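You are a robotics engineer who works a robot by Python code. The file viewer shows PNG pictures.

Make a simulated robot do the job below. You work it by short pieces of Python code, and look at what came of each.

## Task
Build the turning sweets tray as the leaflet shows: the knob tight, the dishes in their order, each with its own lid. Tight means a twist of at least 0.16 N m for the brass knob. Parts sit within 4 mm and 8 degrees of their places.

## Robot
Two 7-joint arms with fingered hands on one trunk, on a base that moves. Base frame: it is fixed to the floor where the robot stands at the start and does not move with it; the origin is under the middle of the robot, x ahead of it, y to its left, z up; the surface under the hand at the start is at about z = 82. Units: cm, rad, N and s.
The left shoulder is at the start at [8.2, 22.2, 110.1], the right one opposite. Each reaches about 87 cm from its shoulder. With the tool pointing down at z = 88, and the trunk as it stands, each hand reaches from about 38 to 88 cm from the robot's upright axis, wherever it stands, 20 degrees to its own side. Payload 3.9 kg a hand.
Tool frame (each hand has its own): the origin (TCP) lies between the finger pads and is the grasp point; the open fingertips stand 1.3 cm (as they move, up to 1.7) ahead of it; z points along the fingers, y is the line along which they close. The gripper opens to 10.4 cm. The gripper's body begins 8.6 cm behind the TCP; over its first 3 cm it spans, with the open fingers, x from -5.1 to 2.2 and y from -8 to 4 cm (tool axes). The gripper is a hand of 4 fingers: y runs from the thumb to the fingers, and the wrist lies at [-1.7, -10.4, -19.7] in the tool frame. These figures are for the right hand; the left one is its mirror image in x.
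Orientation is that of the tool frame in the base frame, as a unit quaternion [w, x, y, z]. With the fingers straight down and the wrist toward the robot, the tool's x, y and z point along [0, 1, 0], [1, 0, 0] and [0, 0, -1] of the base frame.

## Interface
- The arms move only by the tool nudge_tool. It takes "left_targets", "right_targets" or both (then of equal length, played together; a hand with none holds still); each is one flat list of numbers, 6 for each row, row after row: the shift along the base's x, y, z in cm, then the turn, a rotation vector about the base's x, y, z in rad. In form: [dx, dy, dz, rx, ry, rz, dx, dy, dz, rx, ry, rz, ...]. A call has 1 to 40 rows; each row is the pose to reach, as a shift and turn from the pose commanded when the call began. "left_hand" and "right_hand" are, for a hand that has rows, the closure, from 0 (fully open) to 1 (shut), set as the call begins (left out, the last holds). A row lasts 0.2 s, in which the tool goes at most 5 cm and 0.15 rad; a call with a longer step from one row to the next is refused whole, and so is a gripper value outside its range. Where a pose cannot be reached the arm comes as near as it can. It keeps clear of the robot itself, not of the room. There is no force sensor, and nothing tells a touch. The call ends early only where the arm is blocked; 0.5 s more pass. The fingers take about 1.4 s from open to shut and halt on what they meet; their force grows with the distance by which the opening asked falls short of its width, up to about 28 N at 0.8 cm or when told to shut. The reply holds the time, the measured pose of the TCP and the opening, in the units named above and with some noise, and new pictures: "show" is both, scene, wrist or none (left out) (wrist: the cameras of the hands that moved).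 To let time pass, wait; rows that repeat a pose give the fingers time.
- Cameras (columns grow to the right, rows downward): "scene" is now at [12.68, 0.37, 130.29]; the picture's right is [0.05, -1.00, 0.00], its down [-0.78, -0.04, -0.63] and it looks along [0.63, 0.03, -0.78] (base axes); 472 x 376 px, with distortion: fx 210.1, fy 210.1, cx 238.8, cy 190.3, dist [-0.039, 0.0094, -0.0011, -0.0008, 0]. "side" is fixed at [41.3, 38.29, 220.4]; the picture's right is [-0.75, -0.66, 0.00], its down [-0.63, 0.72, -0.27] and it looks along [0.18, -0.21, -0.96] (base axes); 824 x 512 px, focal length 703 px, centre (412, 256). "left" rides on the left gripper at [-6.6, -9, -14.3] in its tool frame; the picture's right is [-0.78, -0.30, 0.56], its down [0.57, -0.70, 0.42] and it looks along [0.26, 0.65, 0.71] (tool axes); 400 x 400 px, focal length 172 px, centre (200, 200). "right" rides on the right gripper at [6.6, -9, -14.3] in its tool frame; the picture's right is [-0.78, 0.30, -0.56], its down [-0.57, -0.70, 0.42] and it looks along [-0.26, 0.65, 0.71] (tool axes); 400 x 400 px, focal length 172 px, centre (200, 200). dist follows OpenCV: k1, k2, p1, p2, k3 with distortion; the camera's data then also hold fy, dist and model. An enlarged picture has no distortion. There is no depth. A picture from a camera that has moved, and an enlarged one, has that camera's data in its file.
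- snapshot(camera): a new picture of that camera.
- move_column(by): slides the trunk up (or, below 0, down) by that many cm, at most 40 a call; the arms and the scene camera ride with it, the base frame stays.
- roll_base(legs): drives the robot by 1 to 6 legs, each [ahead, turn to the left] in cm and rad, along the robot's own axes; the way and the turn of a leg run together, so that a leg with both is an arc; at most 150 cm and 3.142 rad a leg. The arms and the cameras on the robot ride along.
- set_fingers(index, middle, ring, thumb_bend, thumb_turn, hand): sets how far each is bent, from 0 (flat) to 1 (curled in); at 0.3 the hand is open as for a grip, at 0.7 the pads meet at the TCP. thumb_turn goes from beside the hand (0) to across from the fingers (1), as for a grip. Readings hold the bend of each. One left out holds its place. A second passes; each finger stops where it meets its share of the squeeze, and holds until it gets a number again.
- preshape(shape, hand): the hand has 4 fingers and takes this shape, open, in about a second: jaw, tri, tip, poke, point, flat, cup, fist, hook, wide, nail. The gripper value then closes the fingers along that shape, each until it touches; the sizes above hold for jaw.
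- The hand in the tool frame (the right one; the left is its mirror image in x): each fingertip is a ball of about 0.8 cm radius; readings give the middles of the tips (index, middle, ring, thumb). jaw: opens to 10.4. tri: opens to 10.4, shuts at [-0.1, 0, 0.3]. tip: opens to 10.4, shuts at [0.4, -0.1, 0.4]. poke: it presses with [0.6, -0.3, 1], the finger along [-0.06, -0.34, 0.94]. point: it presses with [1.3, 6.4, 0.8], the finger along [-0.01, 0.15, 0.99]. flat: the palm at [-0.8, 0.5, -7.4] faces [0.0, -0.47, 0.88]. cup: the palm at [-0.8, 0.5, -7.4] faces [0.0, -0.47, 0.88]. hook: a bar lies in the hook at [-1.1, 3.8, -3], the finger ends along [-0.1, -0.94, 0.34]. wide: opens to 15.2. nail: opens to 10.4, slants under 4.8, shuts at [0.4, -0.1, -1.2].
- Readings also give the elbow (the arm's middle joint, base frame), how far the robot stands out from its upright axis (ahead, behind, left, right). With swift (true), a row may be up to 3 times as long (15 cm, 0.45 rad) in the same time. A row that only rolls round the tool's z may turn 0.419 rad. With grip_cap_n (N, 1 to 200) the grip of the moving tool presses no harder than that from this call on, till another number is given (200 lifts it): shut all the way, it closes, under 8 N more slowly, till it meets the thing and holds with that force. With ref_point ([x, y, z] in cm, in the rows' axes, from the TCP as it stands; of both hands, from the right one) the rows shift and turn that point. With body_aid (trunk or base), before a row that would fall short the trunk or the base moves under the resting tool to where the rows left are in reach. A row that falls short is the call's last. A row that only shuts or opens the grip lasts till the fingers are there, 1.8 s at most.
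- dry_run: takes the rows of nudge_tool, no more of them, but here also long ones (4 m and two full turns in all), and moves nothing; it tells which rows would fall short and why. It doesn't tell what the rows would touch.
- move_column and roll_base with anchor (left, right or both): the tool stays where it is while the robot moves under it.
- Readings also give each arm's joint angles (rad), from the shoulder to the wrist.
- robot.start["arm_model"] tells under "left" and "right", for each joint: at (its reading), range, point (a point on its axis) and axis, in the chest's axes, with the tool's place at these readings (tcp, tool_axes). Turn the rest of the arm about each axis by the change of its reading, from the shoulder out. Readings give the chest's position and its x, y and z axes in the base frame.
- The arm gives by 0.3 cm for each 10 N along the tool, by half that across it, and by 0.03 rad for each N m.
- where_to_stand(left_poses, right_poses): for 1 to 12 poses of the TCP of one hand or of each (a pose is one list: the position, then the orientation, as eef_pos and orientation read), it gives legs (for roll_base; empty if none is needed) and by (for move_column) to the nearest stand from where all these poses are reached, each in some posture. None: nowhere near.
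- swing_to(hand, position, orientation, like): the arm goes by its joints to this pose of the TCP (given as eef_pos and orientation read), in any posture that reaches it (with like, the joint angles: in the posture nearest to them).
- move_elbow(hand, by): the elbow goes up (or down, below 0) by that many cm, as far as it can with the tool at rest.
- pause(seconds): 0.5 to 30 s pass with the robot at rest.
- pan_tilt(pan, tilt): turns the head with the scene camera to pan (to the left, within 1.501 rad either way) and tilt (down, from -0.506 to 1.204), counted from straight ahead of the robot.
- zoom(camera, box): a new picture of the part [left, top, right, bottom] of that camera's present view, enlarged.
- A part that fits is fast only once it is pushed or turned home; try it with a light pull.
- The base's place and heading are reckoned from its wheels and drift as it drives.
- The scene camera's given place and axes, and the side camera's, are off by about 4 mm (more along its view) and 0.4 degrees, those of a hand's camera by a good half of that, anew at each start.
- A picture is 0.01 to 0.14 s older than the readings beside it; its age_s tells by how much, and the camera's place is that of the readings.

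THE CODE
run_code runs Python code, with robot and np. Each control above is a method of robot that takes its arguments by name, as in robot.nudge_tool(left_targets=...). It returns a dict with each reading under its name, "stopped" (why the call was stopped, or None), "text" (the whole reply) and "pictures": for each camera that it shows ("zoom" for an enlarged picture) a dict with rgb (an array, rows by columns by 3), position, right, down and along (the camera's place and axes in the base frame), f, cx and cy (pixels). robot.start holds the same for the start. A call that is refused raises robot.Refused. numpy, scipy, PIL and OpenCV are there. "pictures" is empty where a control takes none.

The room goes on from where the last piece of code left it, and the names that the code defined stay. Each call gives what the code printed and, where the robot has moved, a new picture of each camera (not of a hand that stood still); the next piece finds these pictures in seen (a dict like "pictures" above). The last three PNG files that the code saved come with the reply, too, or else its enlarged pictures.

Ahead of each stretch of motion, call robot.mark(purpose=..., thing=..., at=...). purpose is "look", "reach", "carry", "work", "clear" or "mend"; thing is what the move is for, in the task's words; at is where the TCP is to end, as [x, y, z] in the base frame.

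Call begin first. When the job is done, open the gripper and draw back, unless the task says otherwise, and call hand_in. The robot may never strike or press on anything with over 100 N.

Request:
begin()

```text
The code runs in /workdir/runs/start0.
time: 0.0
left_eef_pos: [53.24, 28.89, 104.94]
left_orientation: [0.0, 0.707, 0.707, 0.0]
left_width: 10.36
left_shape: jaw
left_bend: [0.3, 0.3, 0.3, 0.3, 0.98]
left_fingertips: [[-1.21, 5.84, 0.35], [1.04, 5.99, 0.44], [3.54, 5.98, -0.07], [0.07, -5.92, 0.1]]
left_joint angles: [0.623, 0.78, 0.047, 2.187, 0.815, -2.009, 0.572]
left_elbow: [25.39, 41.08, 95.82]
right_eef_pos: [60.09, -18.68, 114.76]
right_orientation: [0.0, 0.708, 0.706, 0.0]
right_width: 10.36
right_shape: jaw
right_bend: [0.3, 0.3, 0.3, 0.3, 0.98]
right_fingertips: [[1.23, 5.95, 0.34], [-1.1, 5.95, 0.51], [-3.57, 5.83, 0.03], [0.01, -6.03, 0.13]]
right_joint angles: [1.475, 1.253, -0.853, 1.895, 1.365, -1.581, 0.955]
right_elbow: [27.5, -43.05, 118.13]
trunk travel left (down, up): [-55.0, 39.0]
robot x, y, heading: [-0.28, 0.13, -0.001]
stands out: [67.7, 23.5, 48.5, 50.1]
chest position: [0.06, 0.02, 109.69]
chest axes: [[1.0, 0.0, -0.0002], [0.0, 1.0, 0.0], [0.0002, 0.0, 1.0]]
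head pan, tilt: [0.047, 0.894]
at 0 s; pictures: scene, right, left, side
```

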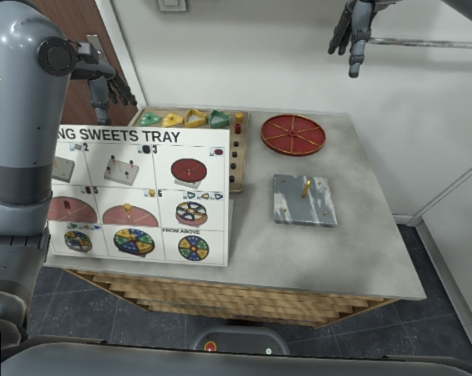

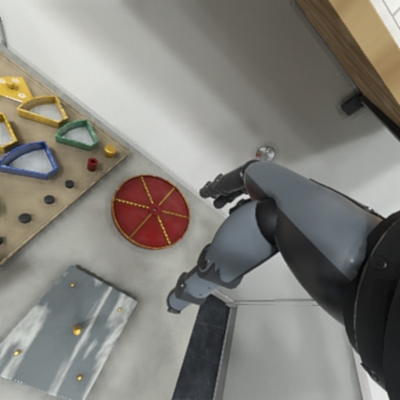

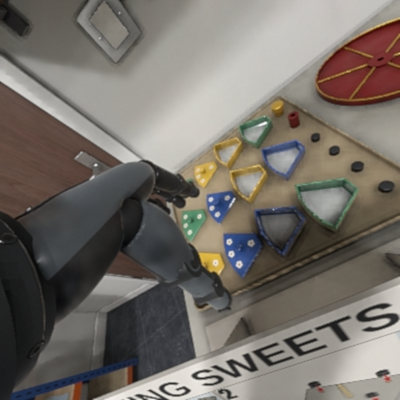

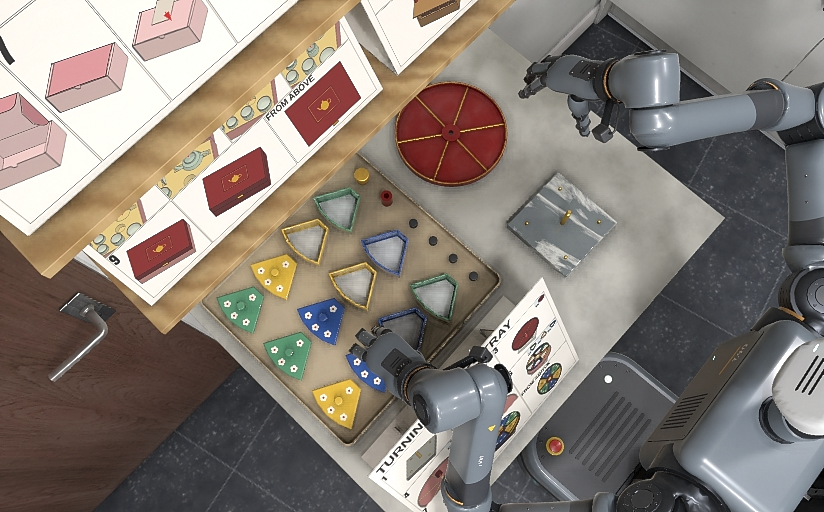

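```python
from PIL import Image
import cv2, json
def save(p,name): Image.fromarray(p['rgb'] if isinstance(p,dict) else p).save(name)
r=robot.zoom(camera='scene',box=[40,120,240,275]); p=r['pictures']['zoom']; print(p['rgb'].shape); save(p,'a.png')
print({k:v for k,v in p.items() if k!='rgb'})
print(robot.start.keys()); print(robot.start['arm_model'])
```

```text
(376, 472, 3)
{'position': array([ 12.68,   0.37, 130.29]), 'right': array([ 0.0474, -0.9989,  0.    ]), 'down': array([-0.7783, -0.0369, -0.6268]), 'along': array([ 0.6261,  0.0297, -0.7792]), 'f': 480.6, 'cx': 469.0, 'cy': 170.2, 'age_s': 0.046}
dict_keys(['stopped', 'text', 'time', 'left_eef_pos', 'left_orientation', 'left_width', 'left_shape', 'left_bend', 'left_fingertips', 'left_joint angles', 'left_elbow', 'right_eef_pos', 'right_orientation', 'right_width', 'right_shape', 'right_bend', 'right_fingertips', 'right_joint angles', 'right_elbow', 'trunk travel left (down, up)', 'robot x, y, heading', 'stands out', 'chest position', 'chest axes', 'head pan, tilt', 'pictures', 'arm_model'])
{'left': {'at': [0.62273, 0.78034, 0.04643, 2.18637, 0.81507, -2.00835, 0.57247], 'range': [[-1.15192, 2.96706], [-0.40143, 2.56563], [-2.56563, 2.56563], [0.03491, 2.51327], [-2.86234, 2.86234], [-2.00713, 2.00713], [-3.00197, 3.00197]], 'point': [[6.98, 15.35, 0.01], [8.18, 22.19, 0.38], [12.67, 27.87, -4.41], [25.52, 40.7, -13.83], [32.0, 36.7, -5.48], [42.86, 30.51, 14.99], [46.17, 30.51, 10.6]], 'axis': [[0.0001, -0.9553, -0.2955], [0.8122, -0.1724, 0.5573], [-0.5173, -0.6543, 0.5516], [0.307, -0.7435, -0.5941], [-0.3535, 0.4905, -0.7965], [-0.4326, -0.8407, -0.3257], [-0.6015, 0.0, 0.7989]], 'slides': [False, False, False, False, False, False, False], 'tcp': [53.3, 28.83, -4.67], 'tool_axes': [[-0.0002, 1.0, -0.0001],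 [1.0, 0.0002, -0.0004], [-0.0004, -0.0001, -1.0]]}, 'right': {'at': [1.4748, 1.2535, -0.85312, 1.8956, 1.36537, -1.58214, 0.95522], 'range': [[-1.15192, 2.96706], [-0.40143, 2.56563], [-2.56563, 2.56563], [0.03491, 2.51327], [-2.86234, 2.86234], [-2.00713, 2.00713], [-3.00197, 3.00197]], 'point': [[6.98, -15.36, 0.01], [9.02, -21.76, 1.78], [14.02, -28.66, 3.41], [27.69, -42.99, 8.53], [34.93, -35.78, 13.38], [49.49, -20.44, 24.69], [52.8, -20.44, 20.29]], 'axis': [[-0.0001, -0.9553, 0.2955], [-0.0956, -0.2941, -0.951], [0.5762, -0.7954, 0.1881], [-0.4617, -0.1269, 0.8779], [0.4552, 0.8155, 0.3573], [0.6511, -0.5786, 0.4912], [0.6022, -0.0002, -0.7984]], 'slides': [False, False, False, False, False, False, False], 'tcp': [59.94, -18.76, 5.04], 'tool_axes': [[0.0013, 1.0, 0.0008], [1.0, -0.0013, 0.0004], [0.0004, 0.0008, -1.0]]}}
at 0 s; pictures: a.png
```

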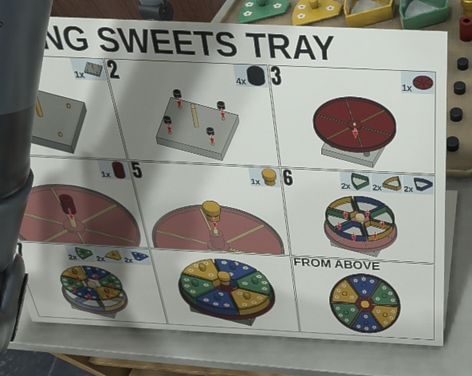

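```python
def Z(cam,box,name=None,scale=2):
    p=robot.zoom(camera=cam,box=box)['pictures']['zoom']
    if name:
        im=Image.fromarray(p['rgb']); im=im.resize((im.width*scale,im.height*scale),Image.LANCZOS); im.save(name)
    return p
def grid(ps,name,cols=2):
    ims=[p['rgb'] if isinstance(p,dict) else p for p in ps]
    h=max(i.shape[0] for i in ims); w=max(i.shape[1] for i in ims)
    rows=(len(ims)+cols-1)//cols
    out=np.zeros((h*rows,w*cols,3),np.uint8)
    for k,i in enumerate(ims): out[(k//cols)*h:(k//cols)*h+i.shape[0],(k%cols)*w:(k%cols)*w+i.shape[1]]=i
    Image.fromarray(out).save(name)
grid([Z('scene',b) for b in [[35,138,110,195],[85,138,160,195],[155,138,230,195],[35,180,110,235]]],'a.png')
grid([Z('scene',b) for b in [[95,182,165,235],[160,183,230,235],[45,218,115,268],[98,220,168,270]]],'b.png')
Z('scene',[160,222,225,270],'c.png');
```

```text
at 0 s; pictures: a.png, b.png, c.png
```

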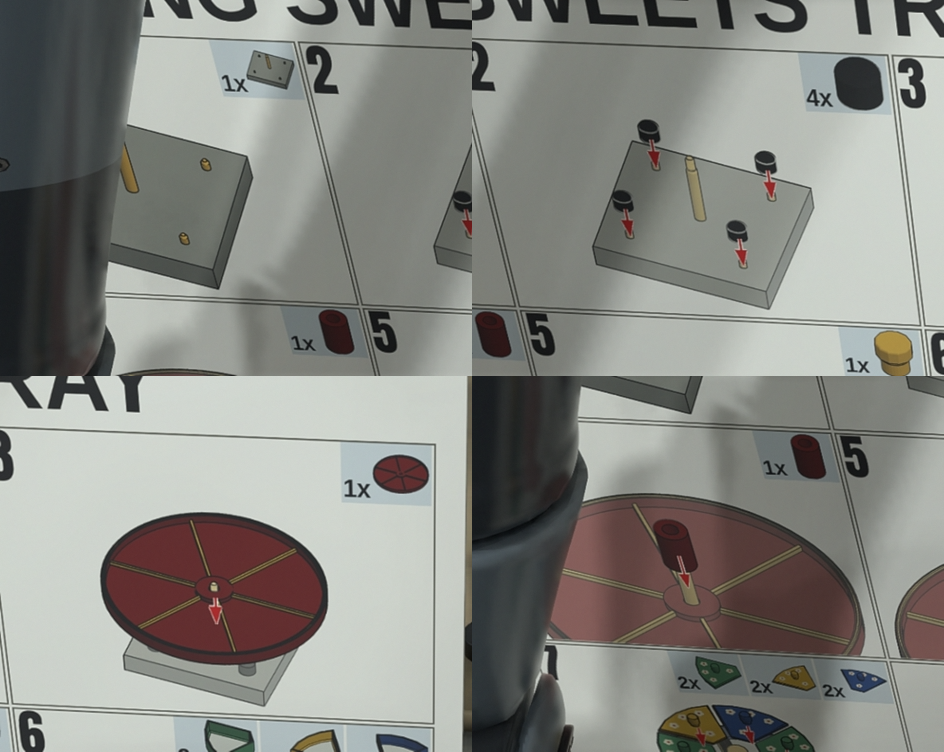

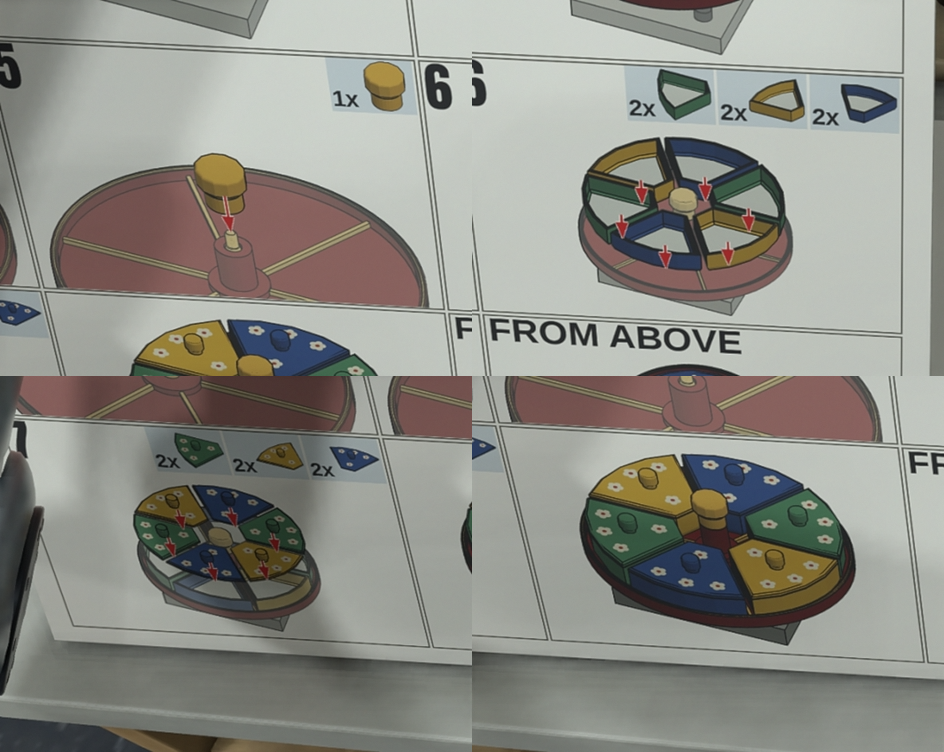

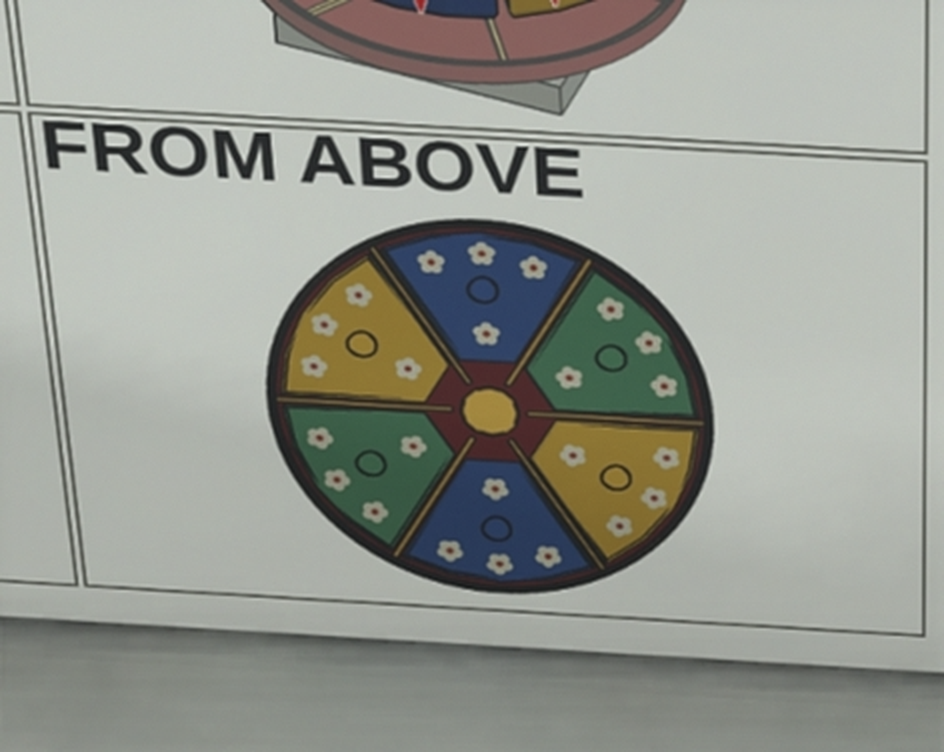

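```python
S={}
S['base']=Z('side',[495,165,655,285],'a.png',1)
S['plat']=Z('side',[370,75,545,195],'b.png',1)
S['small']=Z('side',[340,160,510,300],'c.png',1)
for k,p in S.items(): print(k,p['rgb'].shape,{a:b for a,b in p.items() if a!='rgb'})
```

```text
base (512, 824, 3) {'position': array([ 41.3 ,  38.29, 220.4 ]), 'right': array([-0.7523, -0.6588,  0.    ]), 'down': array([-0.6339,  0.7237, -0.2728]), 'along': array([ 0.1797, -0.2052, -0.9621]), 'f': 3001.0, 'cx': -283.5, 'cy': 388.3, 'age_s': 0.055}
plat (512, 824, 3) {'position': array([ 41.3 ,  38.29, 220.4 ]), 'right': array([-0.7523, -0.6588,  0.    ]), 'down': array([-0.6339,  0.7237, -0.2728]), 'along': array([ 0.1797, -0.2052, -0.9621]), 'f': 3001.0, 'cx': 217.9, 'cy': 772.3, 'age_s': 0.055}
small (512, 824, 3) {'position': array([ 41.3 ,  38.29, 220.4 ]), 'right': array([-0.7523, -0.6588,  0.    ]), 'down': array([-0.6339,  0.7237, -0.2728]), 'along': array([ 0.1797, -0.2052, -0.9621]), 'f': 2572.3, 'cx': 364.5, 'cy': 351.1, 'age_s': 0.055}
at 0 s; pictures: a.png, b.png, c.png
```

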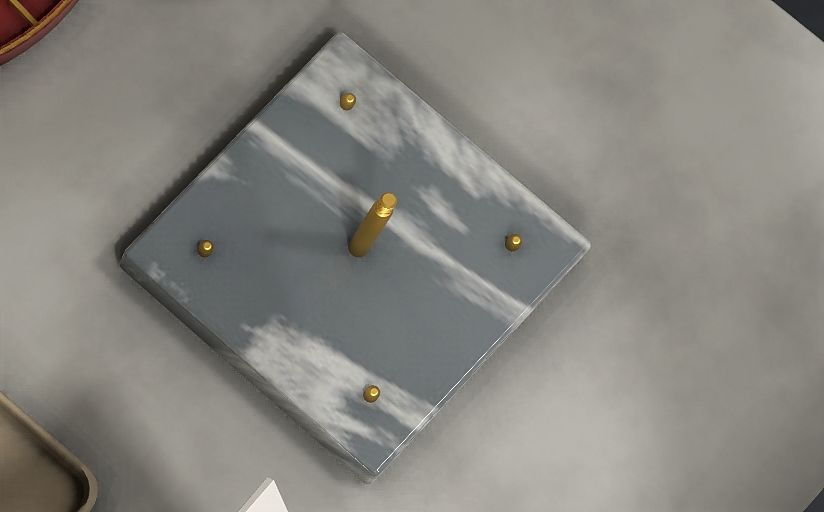

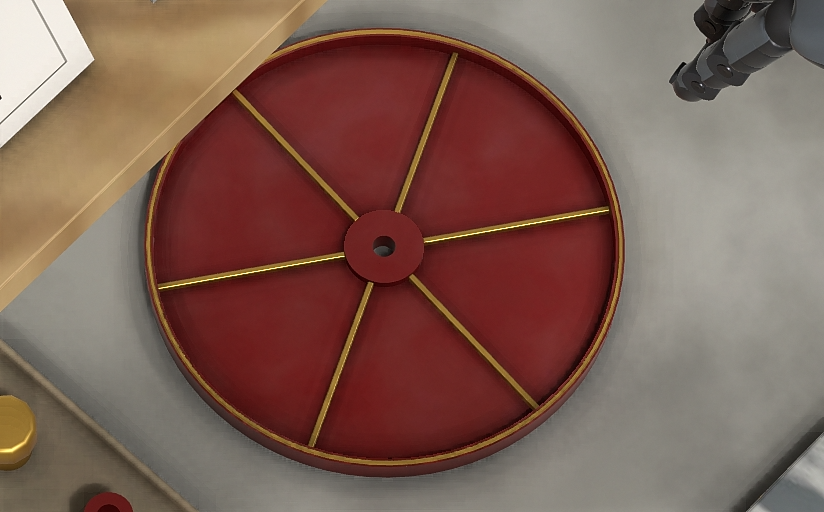

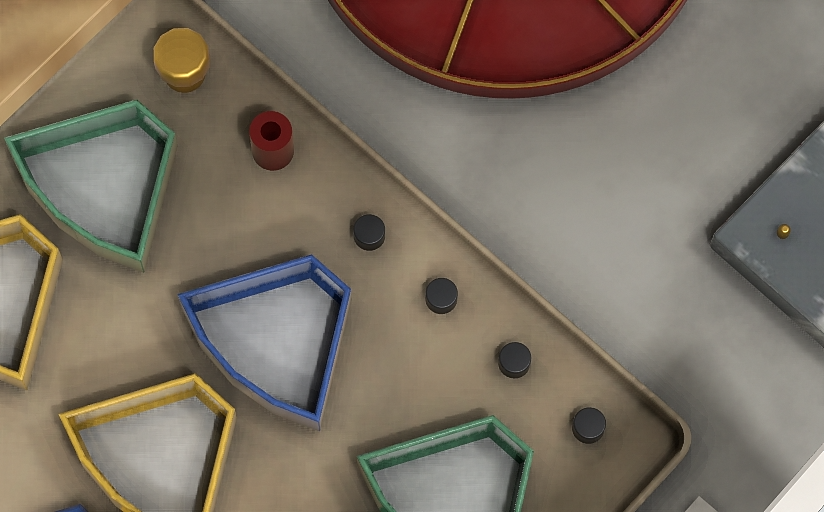

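```python
H={}
H['base']=Z('scene',[262,160,348,235],'a.png',2)
H['plat']=Z('scene',[250,100,336,168],'b.png',2)
H['small']=Z('scene',[190,100,290,195],'c.png',2)
for k,p in H.items(): print(k,p['rgb'].shape,{a:b for a,b in p.items() if a!='rgb'})
```

```text
base (376, 472, 3) {'position': array([ 12.68,   0.37, 130.29]), 'right': array([ 0.0474, -0.9989,  0.    ]), 'down': array([-0.7783, -0.0369, -0.6268]), 'along': array([ 0.6261,  0.0297, -0.7792]), 'f': 1041.3, 'cx': -95.9, 'cy': 151.2, 'age_s': 0.046}
plat (376, 472, 3) {'position': array([ 12.68,   0.37, 130.29]), 'right': array([ 0.0474, -0.9989,  0.    ]), 'down': array([-0.7783, -0.0369, -0.6268]), 'along': array([ 0.6261,  0.0297, -0.7792]), 'f': 1134.2, 'cx': -60.8, 'cy': 495.4, 'age_s': 0.046}
small (376, 472, 3) {'position': array([ 12.68,   0.37, 130.29]), 'right': array([ 0.0474, -0.9989,  0.    ]), 'down': array([-0.7783, -0.0369, -0.6268]), 'along': array([ 0.6261,  0.0297, -0.7792]), 'f': 825.8, 'cx': 231.0, 'cy': 357.7, 'age_s': 0.046}
at 0 s; pictures: a.png, b.png, c.png
```

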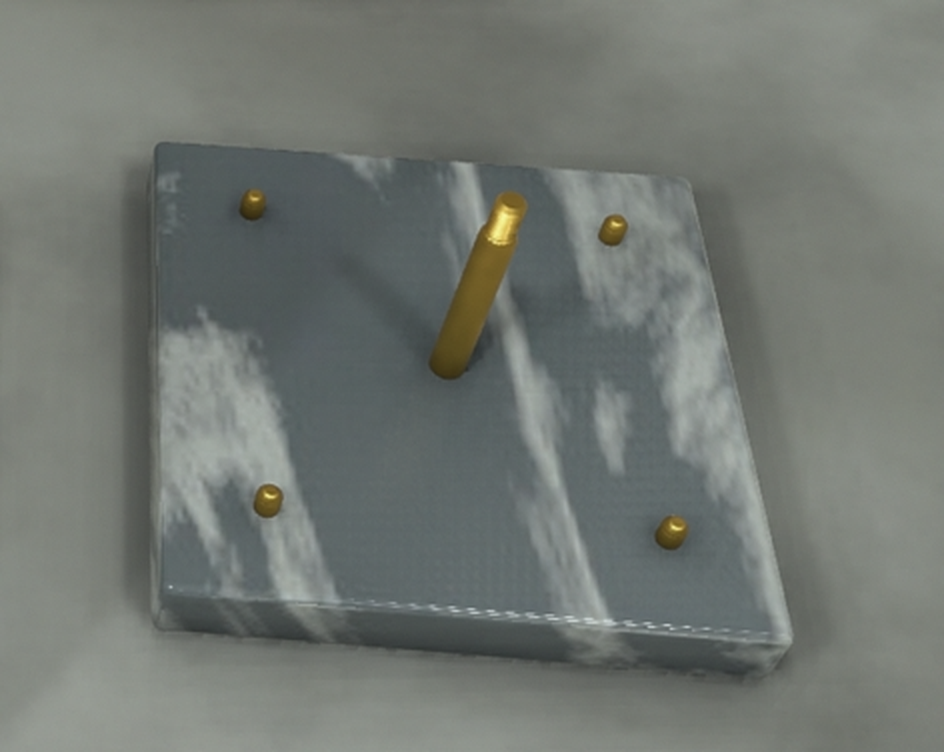

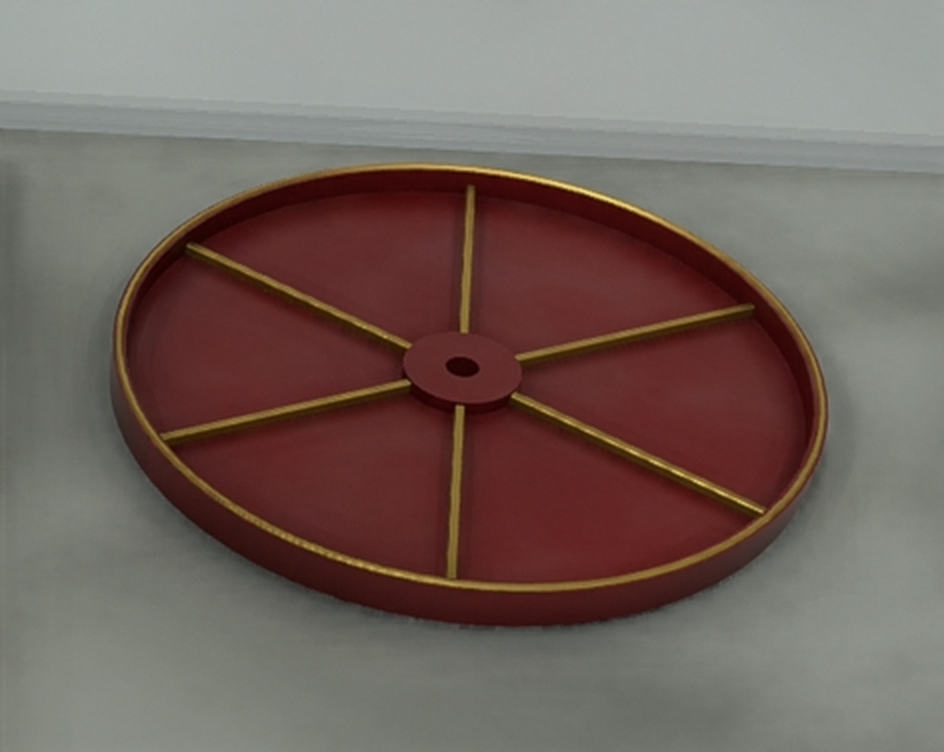

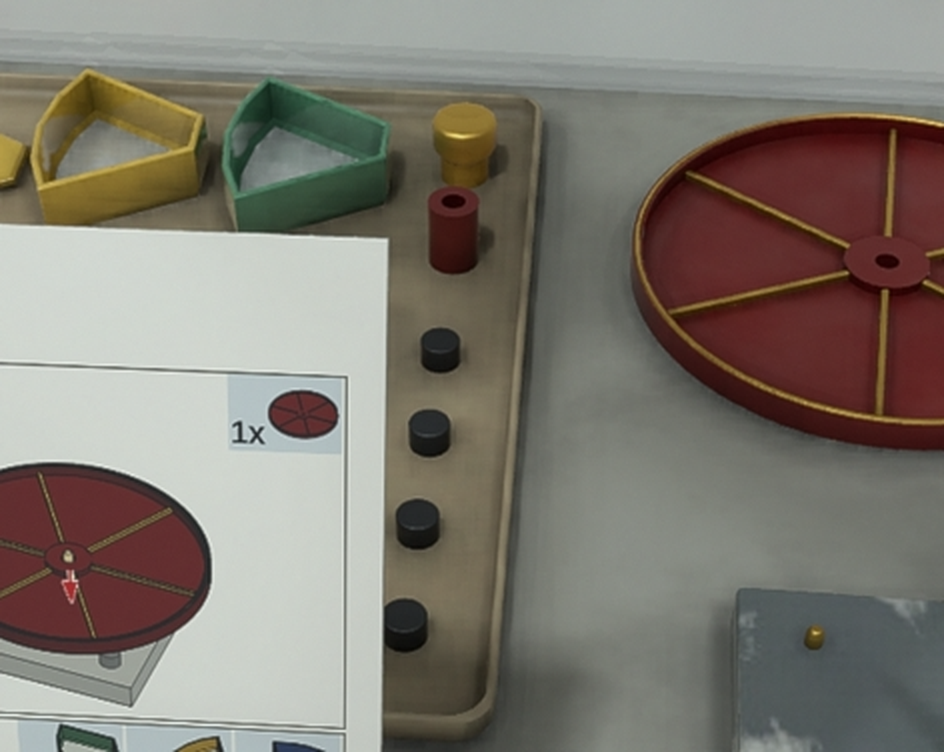

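```python
R0={}
R0['base']=Z('right',[0,255,145,400],'a.png',2)
R0['small']=Z('right',[0,120,140,260],'b.png',2)
L0={}
L0['small']=Z('left',[260,80,400,220],'c.png',2)
for k,p in list(R0.items())+list(L0.items()): print(k,p['rgb'].shape,{a:b for a,b in p.items() if a!='rgb'})
```

```text
base (400, 400, 3) {'position': array([ 50.92, -12.17, 129.19]), 'right': array([ 0.2961, -0.7765,  0.5561]), 'down': array([-0.7019, -0.5718, -0.4246]), 'along': array([ 0.6477, -0.2646, -0.7144]), 'f': 475.2, 'cx': 551.7, 'cy': -151.7, 'age_s': 0.045}
small (400, 400, 3) {'position': array([ 50.92, -12.17, 129.19]), 'right': array([ 0.2961, -0.7765,  0.5561]), 'down': array([-0.7019, -0.5718, -0.4246]), 'along': array([ 0.6477, -0.2646, -0.7144]), 'f': 492.1, 'cx': 571.4, 'cy': 228.6, 'age_s': 0.045}
small (400, 400, 3) {'position': array([ 44.27,  22.24, 119.54]), 'right': array([-0.2967, -0.7758, -0.5568]), 'down': array([-0.7009,  0.573 , -0.4249]), 'along': array([ 0.6487,  0.2641, -0.7138]), 'f': 492.1, 'cx': -171.4, 'cy': 342.9, 'age_s': 0.048}
at 0 s; pictures: a.png, b.png, c.png
```

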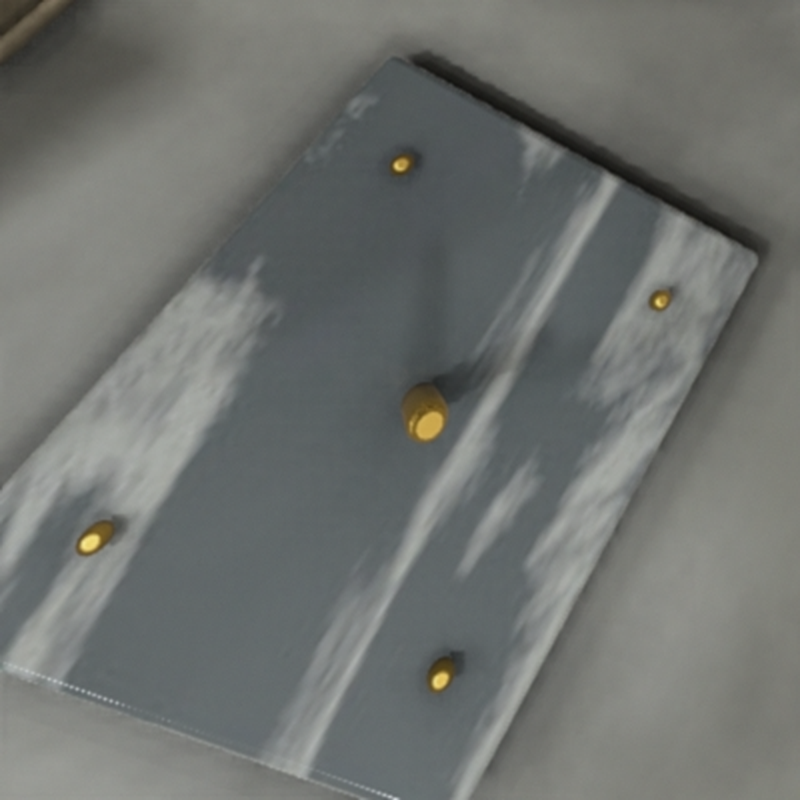

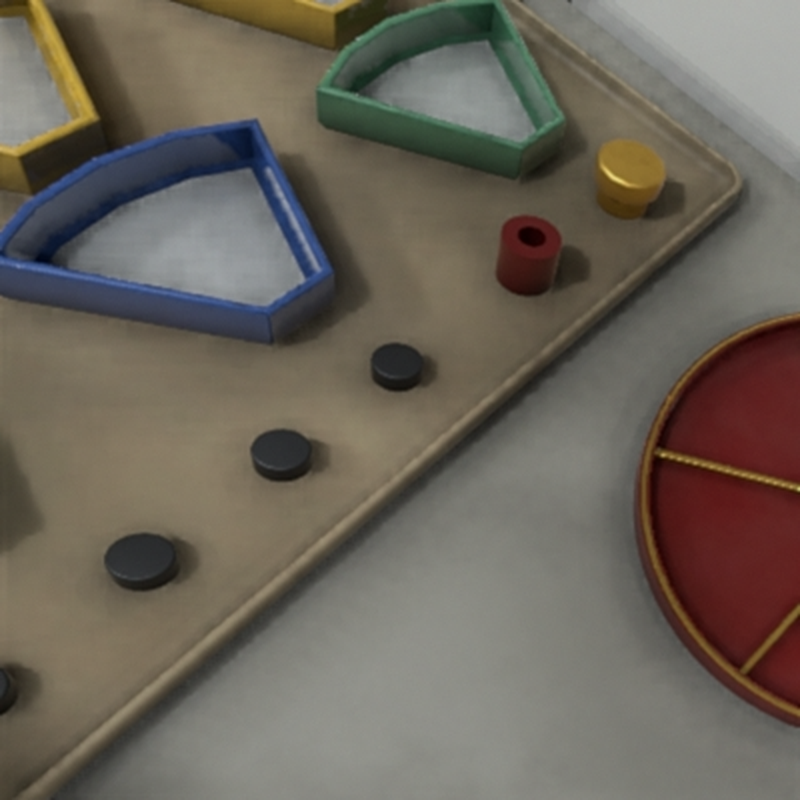

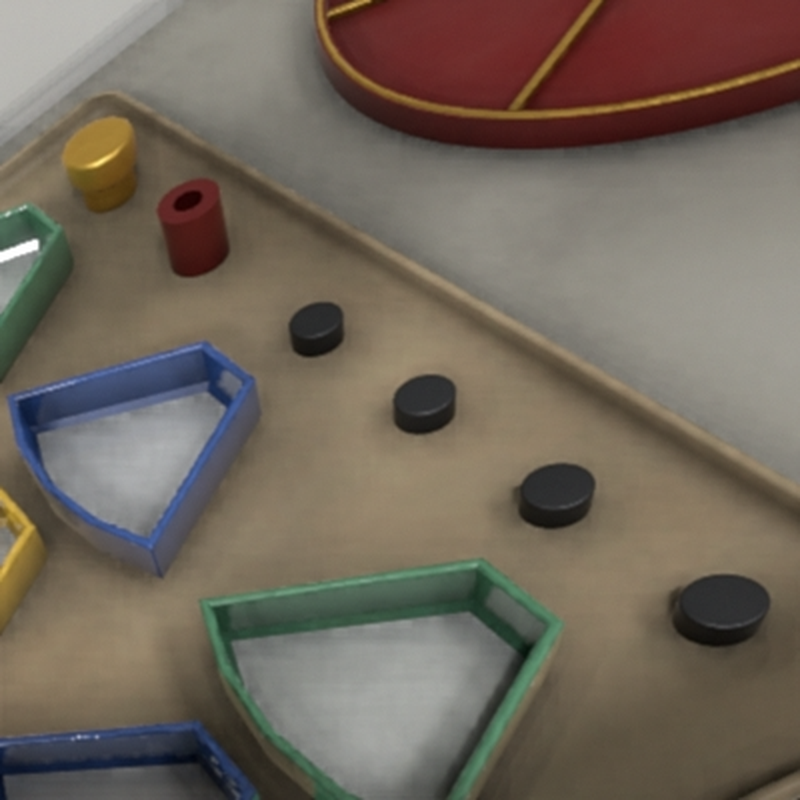

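```python
from scipy.spatial.transform import Rotation as Rot
from scipy.optimize import least_squares
np.set_printoptions(precision=2,suppress=True,linewidth=160)
def ray(p,u,v):
    d=p['right']*(u-p['cx'])/p['f']+p['down']*(v-p['cy'])/p['f']+p['along']; return np.array(p['position'],float),d/np.linalg.norm(d)
def proj(p,X):
    d=np.asarray(X,float)-p['position']; z=d@p['along']
    return np.stack([p['cx']+p['f']*(d@p['right'])/z,p['cy']+p['f']*(d@p['down'])/z],-1)
def onz(p,u,v,z):
    o,d=ray(p,u,v); return o+d*(z-o[2])/d[2]
def tri(obs):
    A=np.zeros((3,3));b=np.zeros(3);rs=[ray(*o) for o in obs]
    for o,d in rs:
        M=np.eye(3)-np.outer(d,d);A+=M;b+=M@o
    X=np.linalg.solve(A,b)
    return X,np.array([np.linalg.norm(np.cross(X-o,d)) for o,d in rs])
h=lambda p,u,v:(p,u/2,v/2)
OBS={
'pFL':[(S['base'],207,246),h(H['base'],254,195),h(R0['base'],401,164)],
'pFR':[(S['base'],350,98),h(H['base'],617,220),h(R0['base'],660,300)],
'pNL':[(S['base'],373.5,392),h(H['base'],270,492),h(R0['base'],91,542)],
'pNR':[(S['base'],516,240),h(H['base'],677,524),h(R0['base'],440,680)],
'sp':[(S['base'],388.5,200.5),h(H['base'],511,203),h(R0['base'],428,425)],
'knob':[(S['small'],181,52),h(H['small'],464,119),h(R0['small'],632,165),h(L0['small'],99,143)],
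'slv':[(S['small'],271,130),h(H['small'],453,201),h(R0['small'],532,236),h(L0['small'],188,201)],
'c1':[(S['small'],369.5,228),h(H['small'],440,341),h(R0['small'],397,361),h(L0['small'],316,321)],
'c2':[(S['small'],442,292),h(H['small'],429,423),h(R0['small'],281,449),h(L0['small'],425,396)],
'c3':[(S['small'],515.5,356),h(H['small'],417,514),h(R0['small'],141,555),h(L0['small'],557,486)],
'c4':[(S['small'],590,422),h(H['small'],405,616),h(L0['small'],723,601)],
'hub':[(S['plat'],384,246),h(H['plat'],462,366)],
}
for k,o in OBS.items(): 
    print(k,*tri(o), '| without side', *(tri(o[1:]) if len(o)>2 else ''))
```

```text
pFL [ 53.7  -11.05  85.  ] [0.18 0.36 0.19] | without side [ 53.78 -10.98  84.8 ] [0.27 0.27]
pFR [ 53.22 -21.42  85.05] [0.2  0.37 0.17] | without side [ 53.27 -21.36  84.91] [0.26 0.26]
pNL [ 43.3  -10.56  85.03] [0.16 0.36 0.2 ] | without side [ 43.32 -10.49  84.88] [0.27 0.27]
pNR [ 42.82 -20.96  85.03] [0.17 0.38 0.22] | without side [ 42.83 -20.9   84.94] [0.3 0.3]
sp [ 48.28 -16.01  91.04] [0.17 0.35 0.18] | without side [ 48.31 -15.95  90.93] [0.26 0.26]
knob [85.91  3.45 85.65] [0.3  0.3  0.3  0.31] | without side [86.32  3.54 85.33] [0.24 0.32 0.16]
slv [79.    3.67 85.73] [0.36 0.26 0.24 0.36] | without side [79.4   3.78 85.39] [0.18 0.27 0.18]
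c1 [71.52  3.88 83.56] [0.38 0.26 0.21 0.35] | without side [71.79  4.   83.26] [0.17 0.28 0.16]
c2 [66.02  4.04 83.55] [0.38 0.26 0.2  0.33] | without side [66.23  4.16 83.28] [0.18 0.27 0.13]
c3 [60.54  4.19 83.54] [0.4  0.26 0.17 0.33] | without side [60.7   4.32 83.29] [0.17 0.27 0.13]
c4 [55.01  4.41 83.59] [0.42 0.15 0.3 ] | without side [55.23  4.56 83.32] [0.02 0.02]
hub [ 78.58 -16.63  83.51] [0.24 0.24] | without side
at 0 s; pictures: none, as the robot has not moved
```

```python
S['leaf']=Z('side',[340,260,660,512],'a.png',1)
S['lids']=Z('side',[195,235,455,450],'b.png',1)
L0['all']=Z('left',[160,90,370,300],'c.png',2)
st=robot.start['pictures']
for k,p in st.items(): print(k,{a:b for a,b in p.items() if a!='rgb'})
```

```text
scene {'position': array([ 12.68,   0.37, 130.29]), 'right': array([ 0.05, -1.  ,  0.  ]), 'down': array([-0.78, -0.04, -0.63]), 'along': array([ 0.63,  0.03, -0.78]), 'f': 210.1, 'cx': 238.8, 'cy': 190.3, 'fy': 210.1, 'dist': array([-0.04,  0.01, -0.  , -0.  ,  0.  ]), 'model': 'radial', 'age_s': 0.046}
right {'position': array([ 50.92, -12.17, 129.19]), 'right': array([ 0.3 , -0.78,  0.56]), 'down': array([-0.7 , -0.57, -0.42]), 'along': array([ 0.65, -0.26, -0.71]), 'f': 172.2, 'cx': 200.0, 'cy': 200.0, 'age_s': 0.045}
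left {'position': array([ 44.27,  22.24, 119.54]), 'right': array([-0.3 , -0.78, -0.56]), 'down': array([-0.7 ,  0.57, -0.42]), 'along': array([ 0.65,  0.26, -0.71]), 'f': 172.2, 'cx': 200.0, 'cy': 200.0, 'age_s': 0.048}
side {'position': array([ 41.3 ,  38.29, 220.4 ]), 'right': array([-0.75, -0.66,  0.  ]), 'down': array([-0.63,  0.72, -0.27]), 'along': array([ 0.18, -0.21, -0.96]), 'f': 703.4, 'cx': 412.0, 'cy': 256.0, 'age_s': 0.055}
at 0 s; pictures: a.png, b.png, c.png
```

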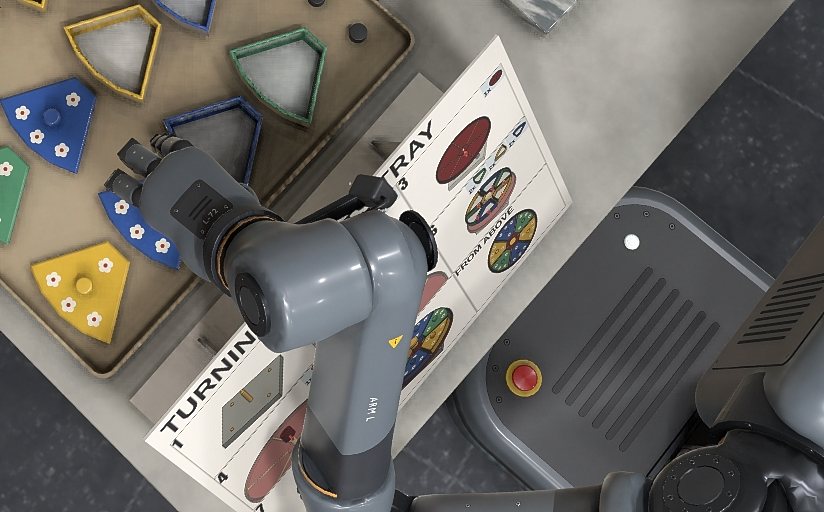

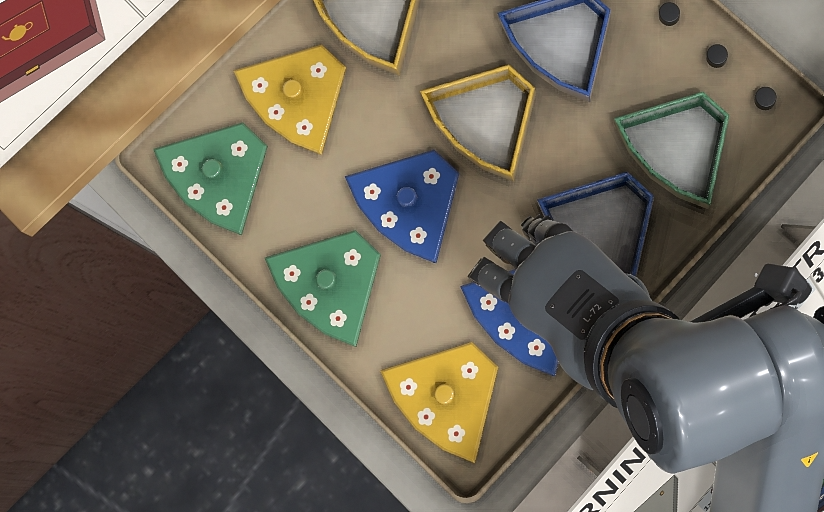

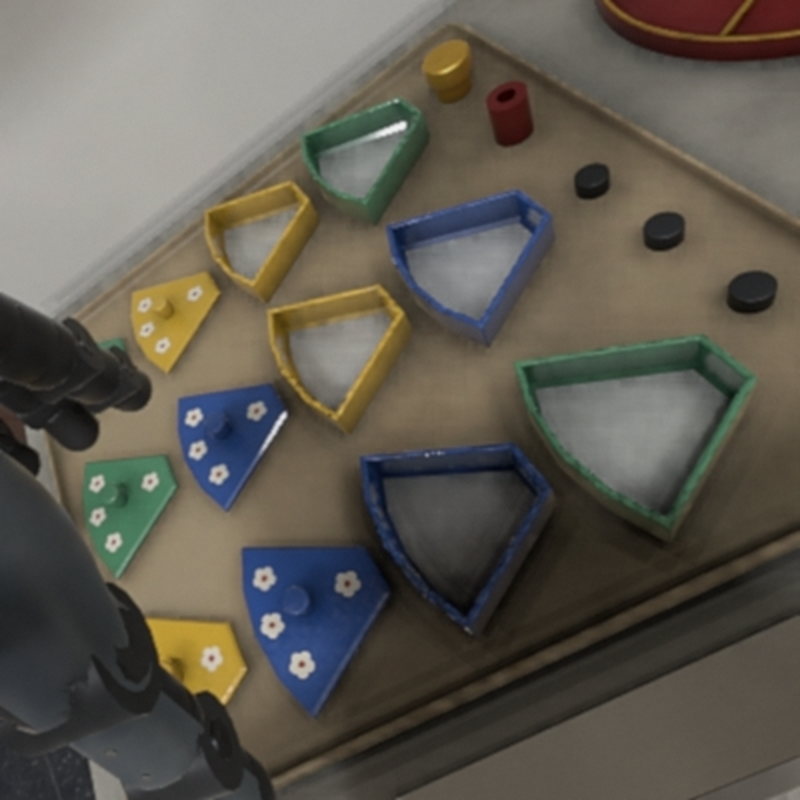

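```python
pl=Z('scene',[40,120,240,275])
print('leaf TR',*tri([(S['leaf'],498,36),(pl,446,31)]))
print('leaf BR',*tri([(S['leaf'],572,204),(pl,444,346)]))
print('leaf TL',onz(S['leaf'],146,440,103))
sd=st['side']
for n,uv in dict(tabNR=(724,218),tabFR=(487,28),trayFL=(202,300),trayNL=(350,446),trayNR=(501,283),trayFR=(360,153),tabL=(385,508)).items(): print(n,onz(sd,*uv,82))
for n,uv in dict(lidY1=(292,88),lidG1=(211,168),lidB1=(406,196),lidG2=(325,278),lidY2=(444,393)).items(): print(n,onz(S['lids'],*uv,84.5))
print('lidY1',*tri([(S['lids'],292,88),h(L0['all'],161,305)]))
print('lidB1',*tri([(S['lids'],406,196),h(L0['all'],217,424)]))
print('dishY2 corners',*tri([(S['lids'],421,93),h(L0['all'],268,311)]),*tri([(S['lids'],515,174),h(L0['all'],340,424)]))
print('base front',onz(S['leaf'],490,350,25),onz(S['leaf'],640,190,25))
Z('right',[240,0,400,160],'a.png',2)
Z('left',[0,0,200,200],'b.png',2)
Z('scene',[100,0,472,200],'c.png',2);
```

```text
leaf TR [ 43.62   3.38 108.62] [0.21 0.21]
leaf BR [28.57  3.53 83.07] [0.04 0.04]
leaf TL [ 44.31  45.23 103.  ]
tabNR [ 23.81 -40.09  82.  ]
tabFR [ 89.61 -42.5   82.  ]
trayFL [92.84 43.49 82.  ]
trayNL [51.29 44.75 82.  ]
trayNR [49.86  1.18 82.  ]
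trayFR [90.55 -1.1  82.  ]
tabL [38.88 48.65 82.  ]
lidY1 [85.13 29.86 84.5 ]
lidG1 [85.39 39.17 84.5 ]
lidB1 [71.65 30.26 84.5 ]
lidG2 [71.98 39.52 84.5 ]
lidY2 [58.47 39.88 84.5 ]
lidY1 [84.72 30.15 85.49] [0.24 0.24]
lidB1 [71.28 30.5  85.73] [0.19 0.19]
dishY2 corners [76.14 23.5  86.41] [0.23 0.23] [65.65 23.6  86.31] [0.44 0.44]
base front [19.62 11.32 25.  ] [ 17.39 -18.85  25.  ]
at 0 s; pictures: a.png, b.png, c.png
```

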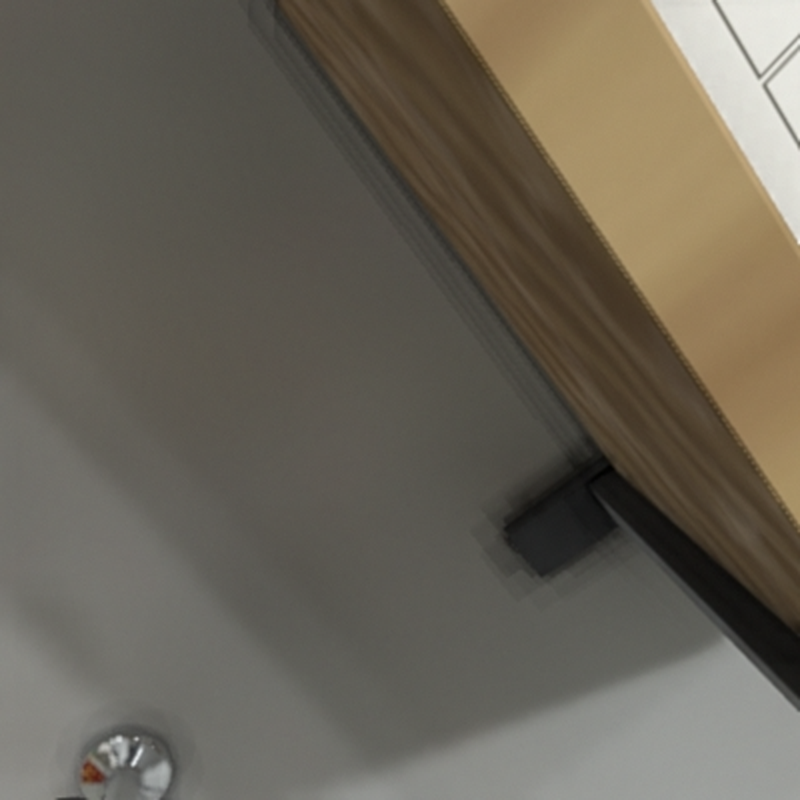

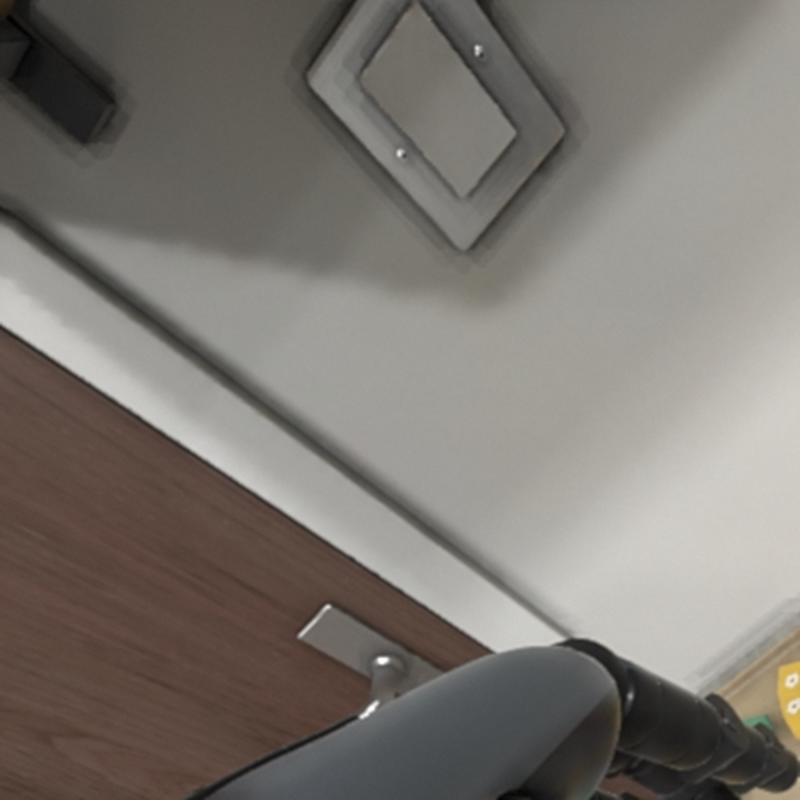

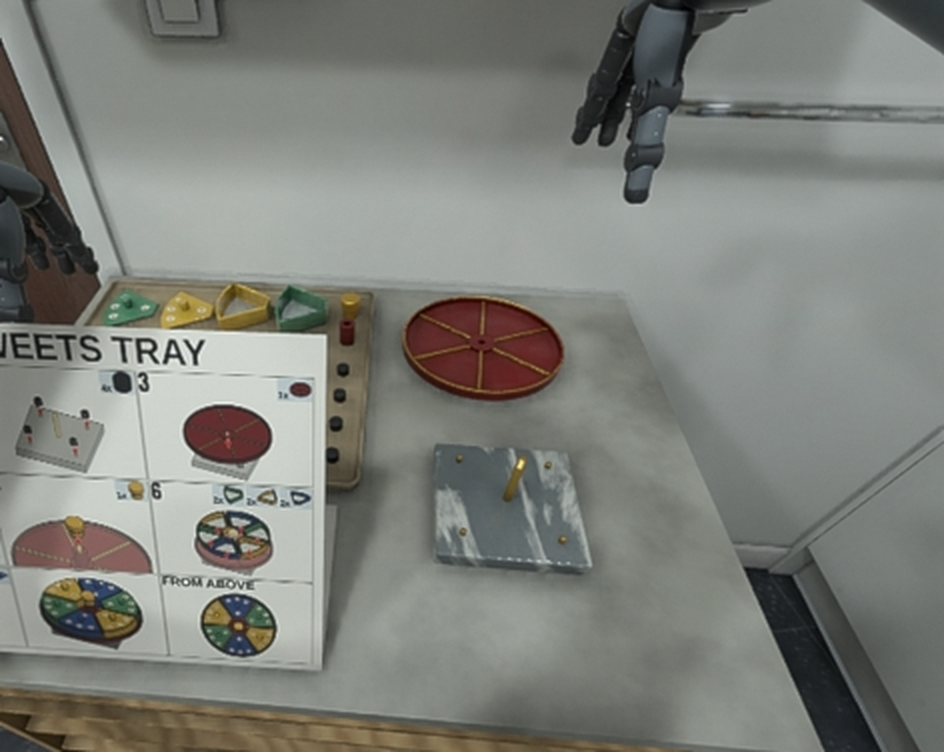

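```python
pr=Z('right',[240,0,400,160])
# shelf front lower edge in right cam: (440,0)-(800,535) /2
o,d1=ray(pr,220,0); _,d2=ray(pr,400,268); n=np.cross(d1,d2)
for uv in [(166,333),(380,137),(500,20)]:
    oo,dd=ray(sd,*uv); t=((o-oo)@n)/(dd@n); print(oo+t*dd)
print('leaf TL',onz(S['leaf'],146,440,108.6))
AM=robot.start['arm_model']
def fk(side,q,chest=np.array([0.06,0.02,109.69])):
    m=AM[side]; R=np.eye(3); t=np.zeros(3); pts=[]
    for i in range(7):
        a=np.array(m['axis'][i]); p=np.array(m['point'][i]); pts.append(R@p+t)
        Ri=Rot.from_rotvec(a/np.linalg.norm(a)*(q[i]-m['at'][i])).as_matrix()
        t=R@(p-Ri@p)+t; R=R@Ri
    return np.array(pts)+chest,R@np.array(m['tcp'])+t+chest,R@np.array(m['tool_axes']).T
print(fk('right',robot.start['right_joint angles']))
def q2R(q): return Rot.from_quat([q[1],q[2],q[3],q[0]])
def R2q(R): x,y,z,w=R.as_quat(); return [float(w),float(x),float(y),float(z)]
DOWN=Rot.from_matrix(np.array([[0,1,0],[1,0,0],[0,0,-1]]).T)
def yawR(deg): return Rot.from_euler('z',deg,degrees=True)*DOWN
def dry(side,P,R,cur=None):
    cur=cur or robot.start
    p0=np.array(cur[side+'_eef_pos']); R0_=q2R(cur[side+'_orientation'])
    rows=[]
    for p,r in zip(P,R): rows+=list(map(float,np.r_[np.array(p)-p0,(r*R0_.inv()).as_rotvec()]))
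    return robot.dry_run(**{side+'_targets':rows})['text']
for yaw in [0,30,60,90]:
    print(yaw,dry('right',[[86,3.5,95],[86,3.5,85]],[yawR(yaw)]*2))
```

```text
[ 74.74  47.64 131.57]
[ 72.47   9.4  131.52]
[ 71.73 -15.83 131.57]
leaf TL [ 44.16  44.9  108.6 ]
(array([[  7.04, -15.34, 109.7 ],
       [  9.08, -21.74, 111.47],
       [ 14.08, -28.64, 113.1 ],
       [ 27.76, -42.96, 118.22],
       [ 35.  , -35.75, 123.07],
       [ 49.56, -20.42, 134.39],
       [ 52.87, -20.41, 130.  ]]), array([ 60.03, -18.71, 114.75]), array([[ 0.,  1.,  0.],
       [ 1., -0.,  0.],
       [ 0.,  0., -1.]]))
0 right hand would fall short: row 1, 2 (row 1: the arm is stretched; short by 7.6 cm and 0.0 rad; no clear posture reaches the last pose from here; it does with the base 20.0 cm ahead and 0.0 to the left; with body_aid the robot looks for a place from which the rows are in reach)
right fingertips at the last pose, as now bent (base frame): [[91.8, 4.6, 84.7], [91.9, 2.3, 84.6], [91.8, -0.1, 85.0], [79.9, 3.4, 84.9]]
30 right hand would fall short: row 1, 2 (row 1: the arm is stretched; short by 8.5 cm and 0.122 rad; no clear posture reaches the last pose from here; it does with the base 20.0 cm ahead and 0.0 to the left; with body_aid the robot looks for a place from which the rows are in reach)
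right fingertips at the last pose, as now bent (base frame): [[90.4, 7.4, 84.7], [91.6, 5.5, 84.6], [92.7, 3.4, 85.0], [80.7, 0.4, 84.9]]
60 right hand would fall short: row 1, 2 (row 1: the arm is stretched; short by 11.1 cm and 0.297 rad; no clear posture reaches the last pose from here; it does with the base 20.0 cm ahead and 0.0 to the left; with body_aid the robot looks for a place from which the rows are in reach)
right fingertips at the last pose, as now bent (base frame): [[87.8, 9.1, 84.7], [89.8, 8.1, 84.6], [91.8, 6.8, 85.0], [82.9, -1.8, 84.9]]
90 right hand would fall short: row 1, 2 (row 1: the arm is stretched; short by 14.4 cm and 0.576 rad; no clear posture reaches the last pose from here; it does with the base 30.0 cm ahead and 0.0 to the left; with body_aid the robot looks for a place from which the rows are in reach)
right fingertips at the last pose, as now bent (base frame): [[84.7, 9.3, 84.7], [87.0, 9.4, 84.6], [89.4, 9.3, 85.0], [85.9, -2.6, 84.9]]
at 0 s; pictures: scene, side, 028_zoom.png
```

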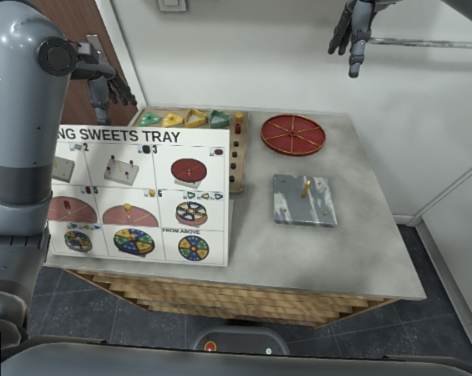

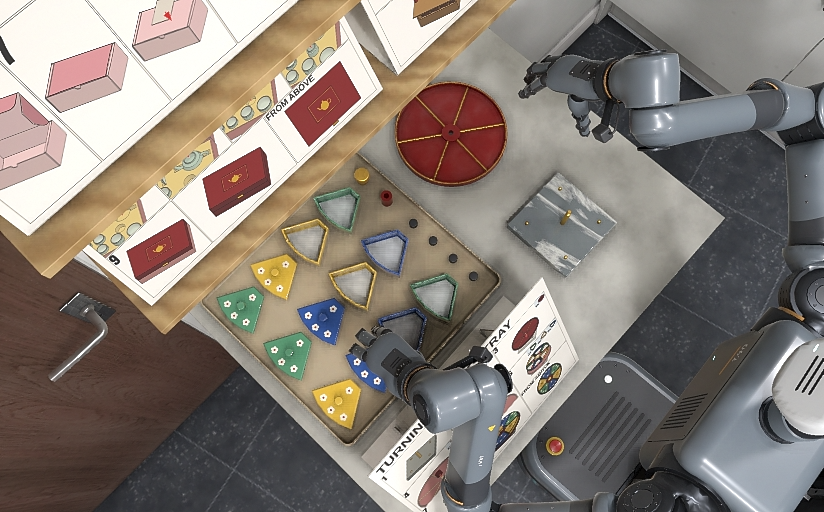

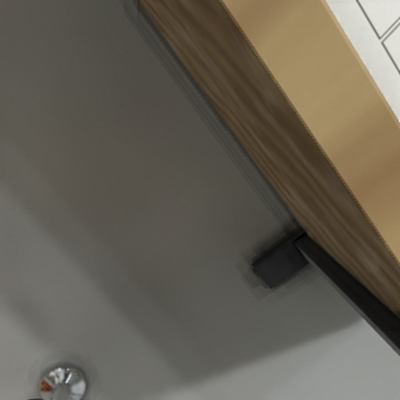

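```python
pf=Z('scene',[120,260,360,376],'a.png',2)
ps=Z('side',[480,200,824,512],'b.png',1)
r=robot.dry_run(right_targets=[0,10,-10,0,0,0]); print({k:v for k,v in r.items() if k not in('pictures',)})
print({a:b for a,b in pf.items() if a!='rgb'})
```

```text
{'stopped': None, 'text': 'every row is in reach\nright fingertips at the last pose, as now bent (base frame): [[65.9, -7.6, 104.4], [66.0, -9.9, 104.3], [65.9, -12.3, 104.7], [54.0, -8.7, 104.6]]', 'every row is in reach': '', 'right fingertips at the last pose, as now bent (base frame)': [[65.9, -7.6, 104.4], [66.0, -9.9, 104.3], [65.9, -12.3, 104.7], [54.0, -8.7, 104.6]]}
{'position': array([ 12.68,   0.37, 130.29]), 'right': array([ 0.05, -1.  ,  0.  ]), 'down': array([-0.78, -0.04, -0.63]), 'along': array([ 0.63,  0.03, -0.78]), 'f': 398.7, 'cx': 232.9, 'cy': 0.4, 'age_s': 0.046}
at 0 s; pictures: scene, side, a.png, b.png
```

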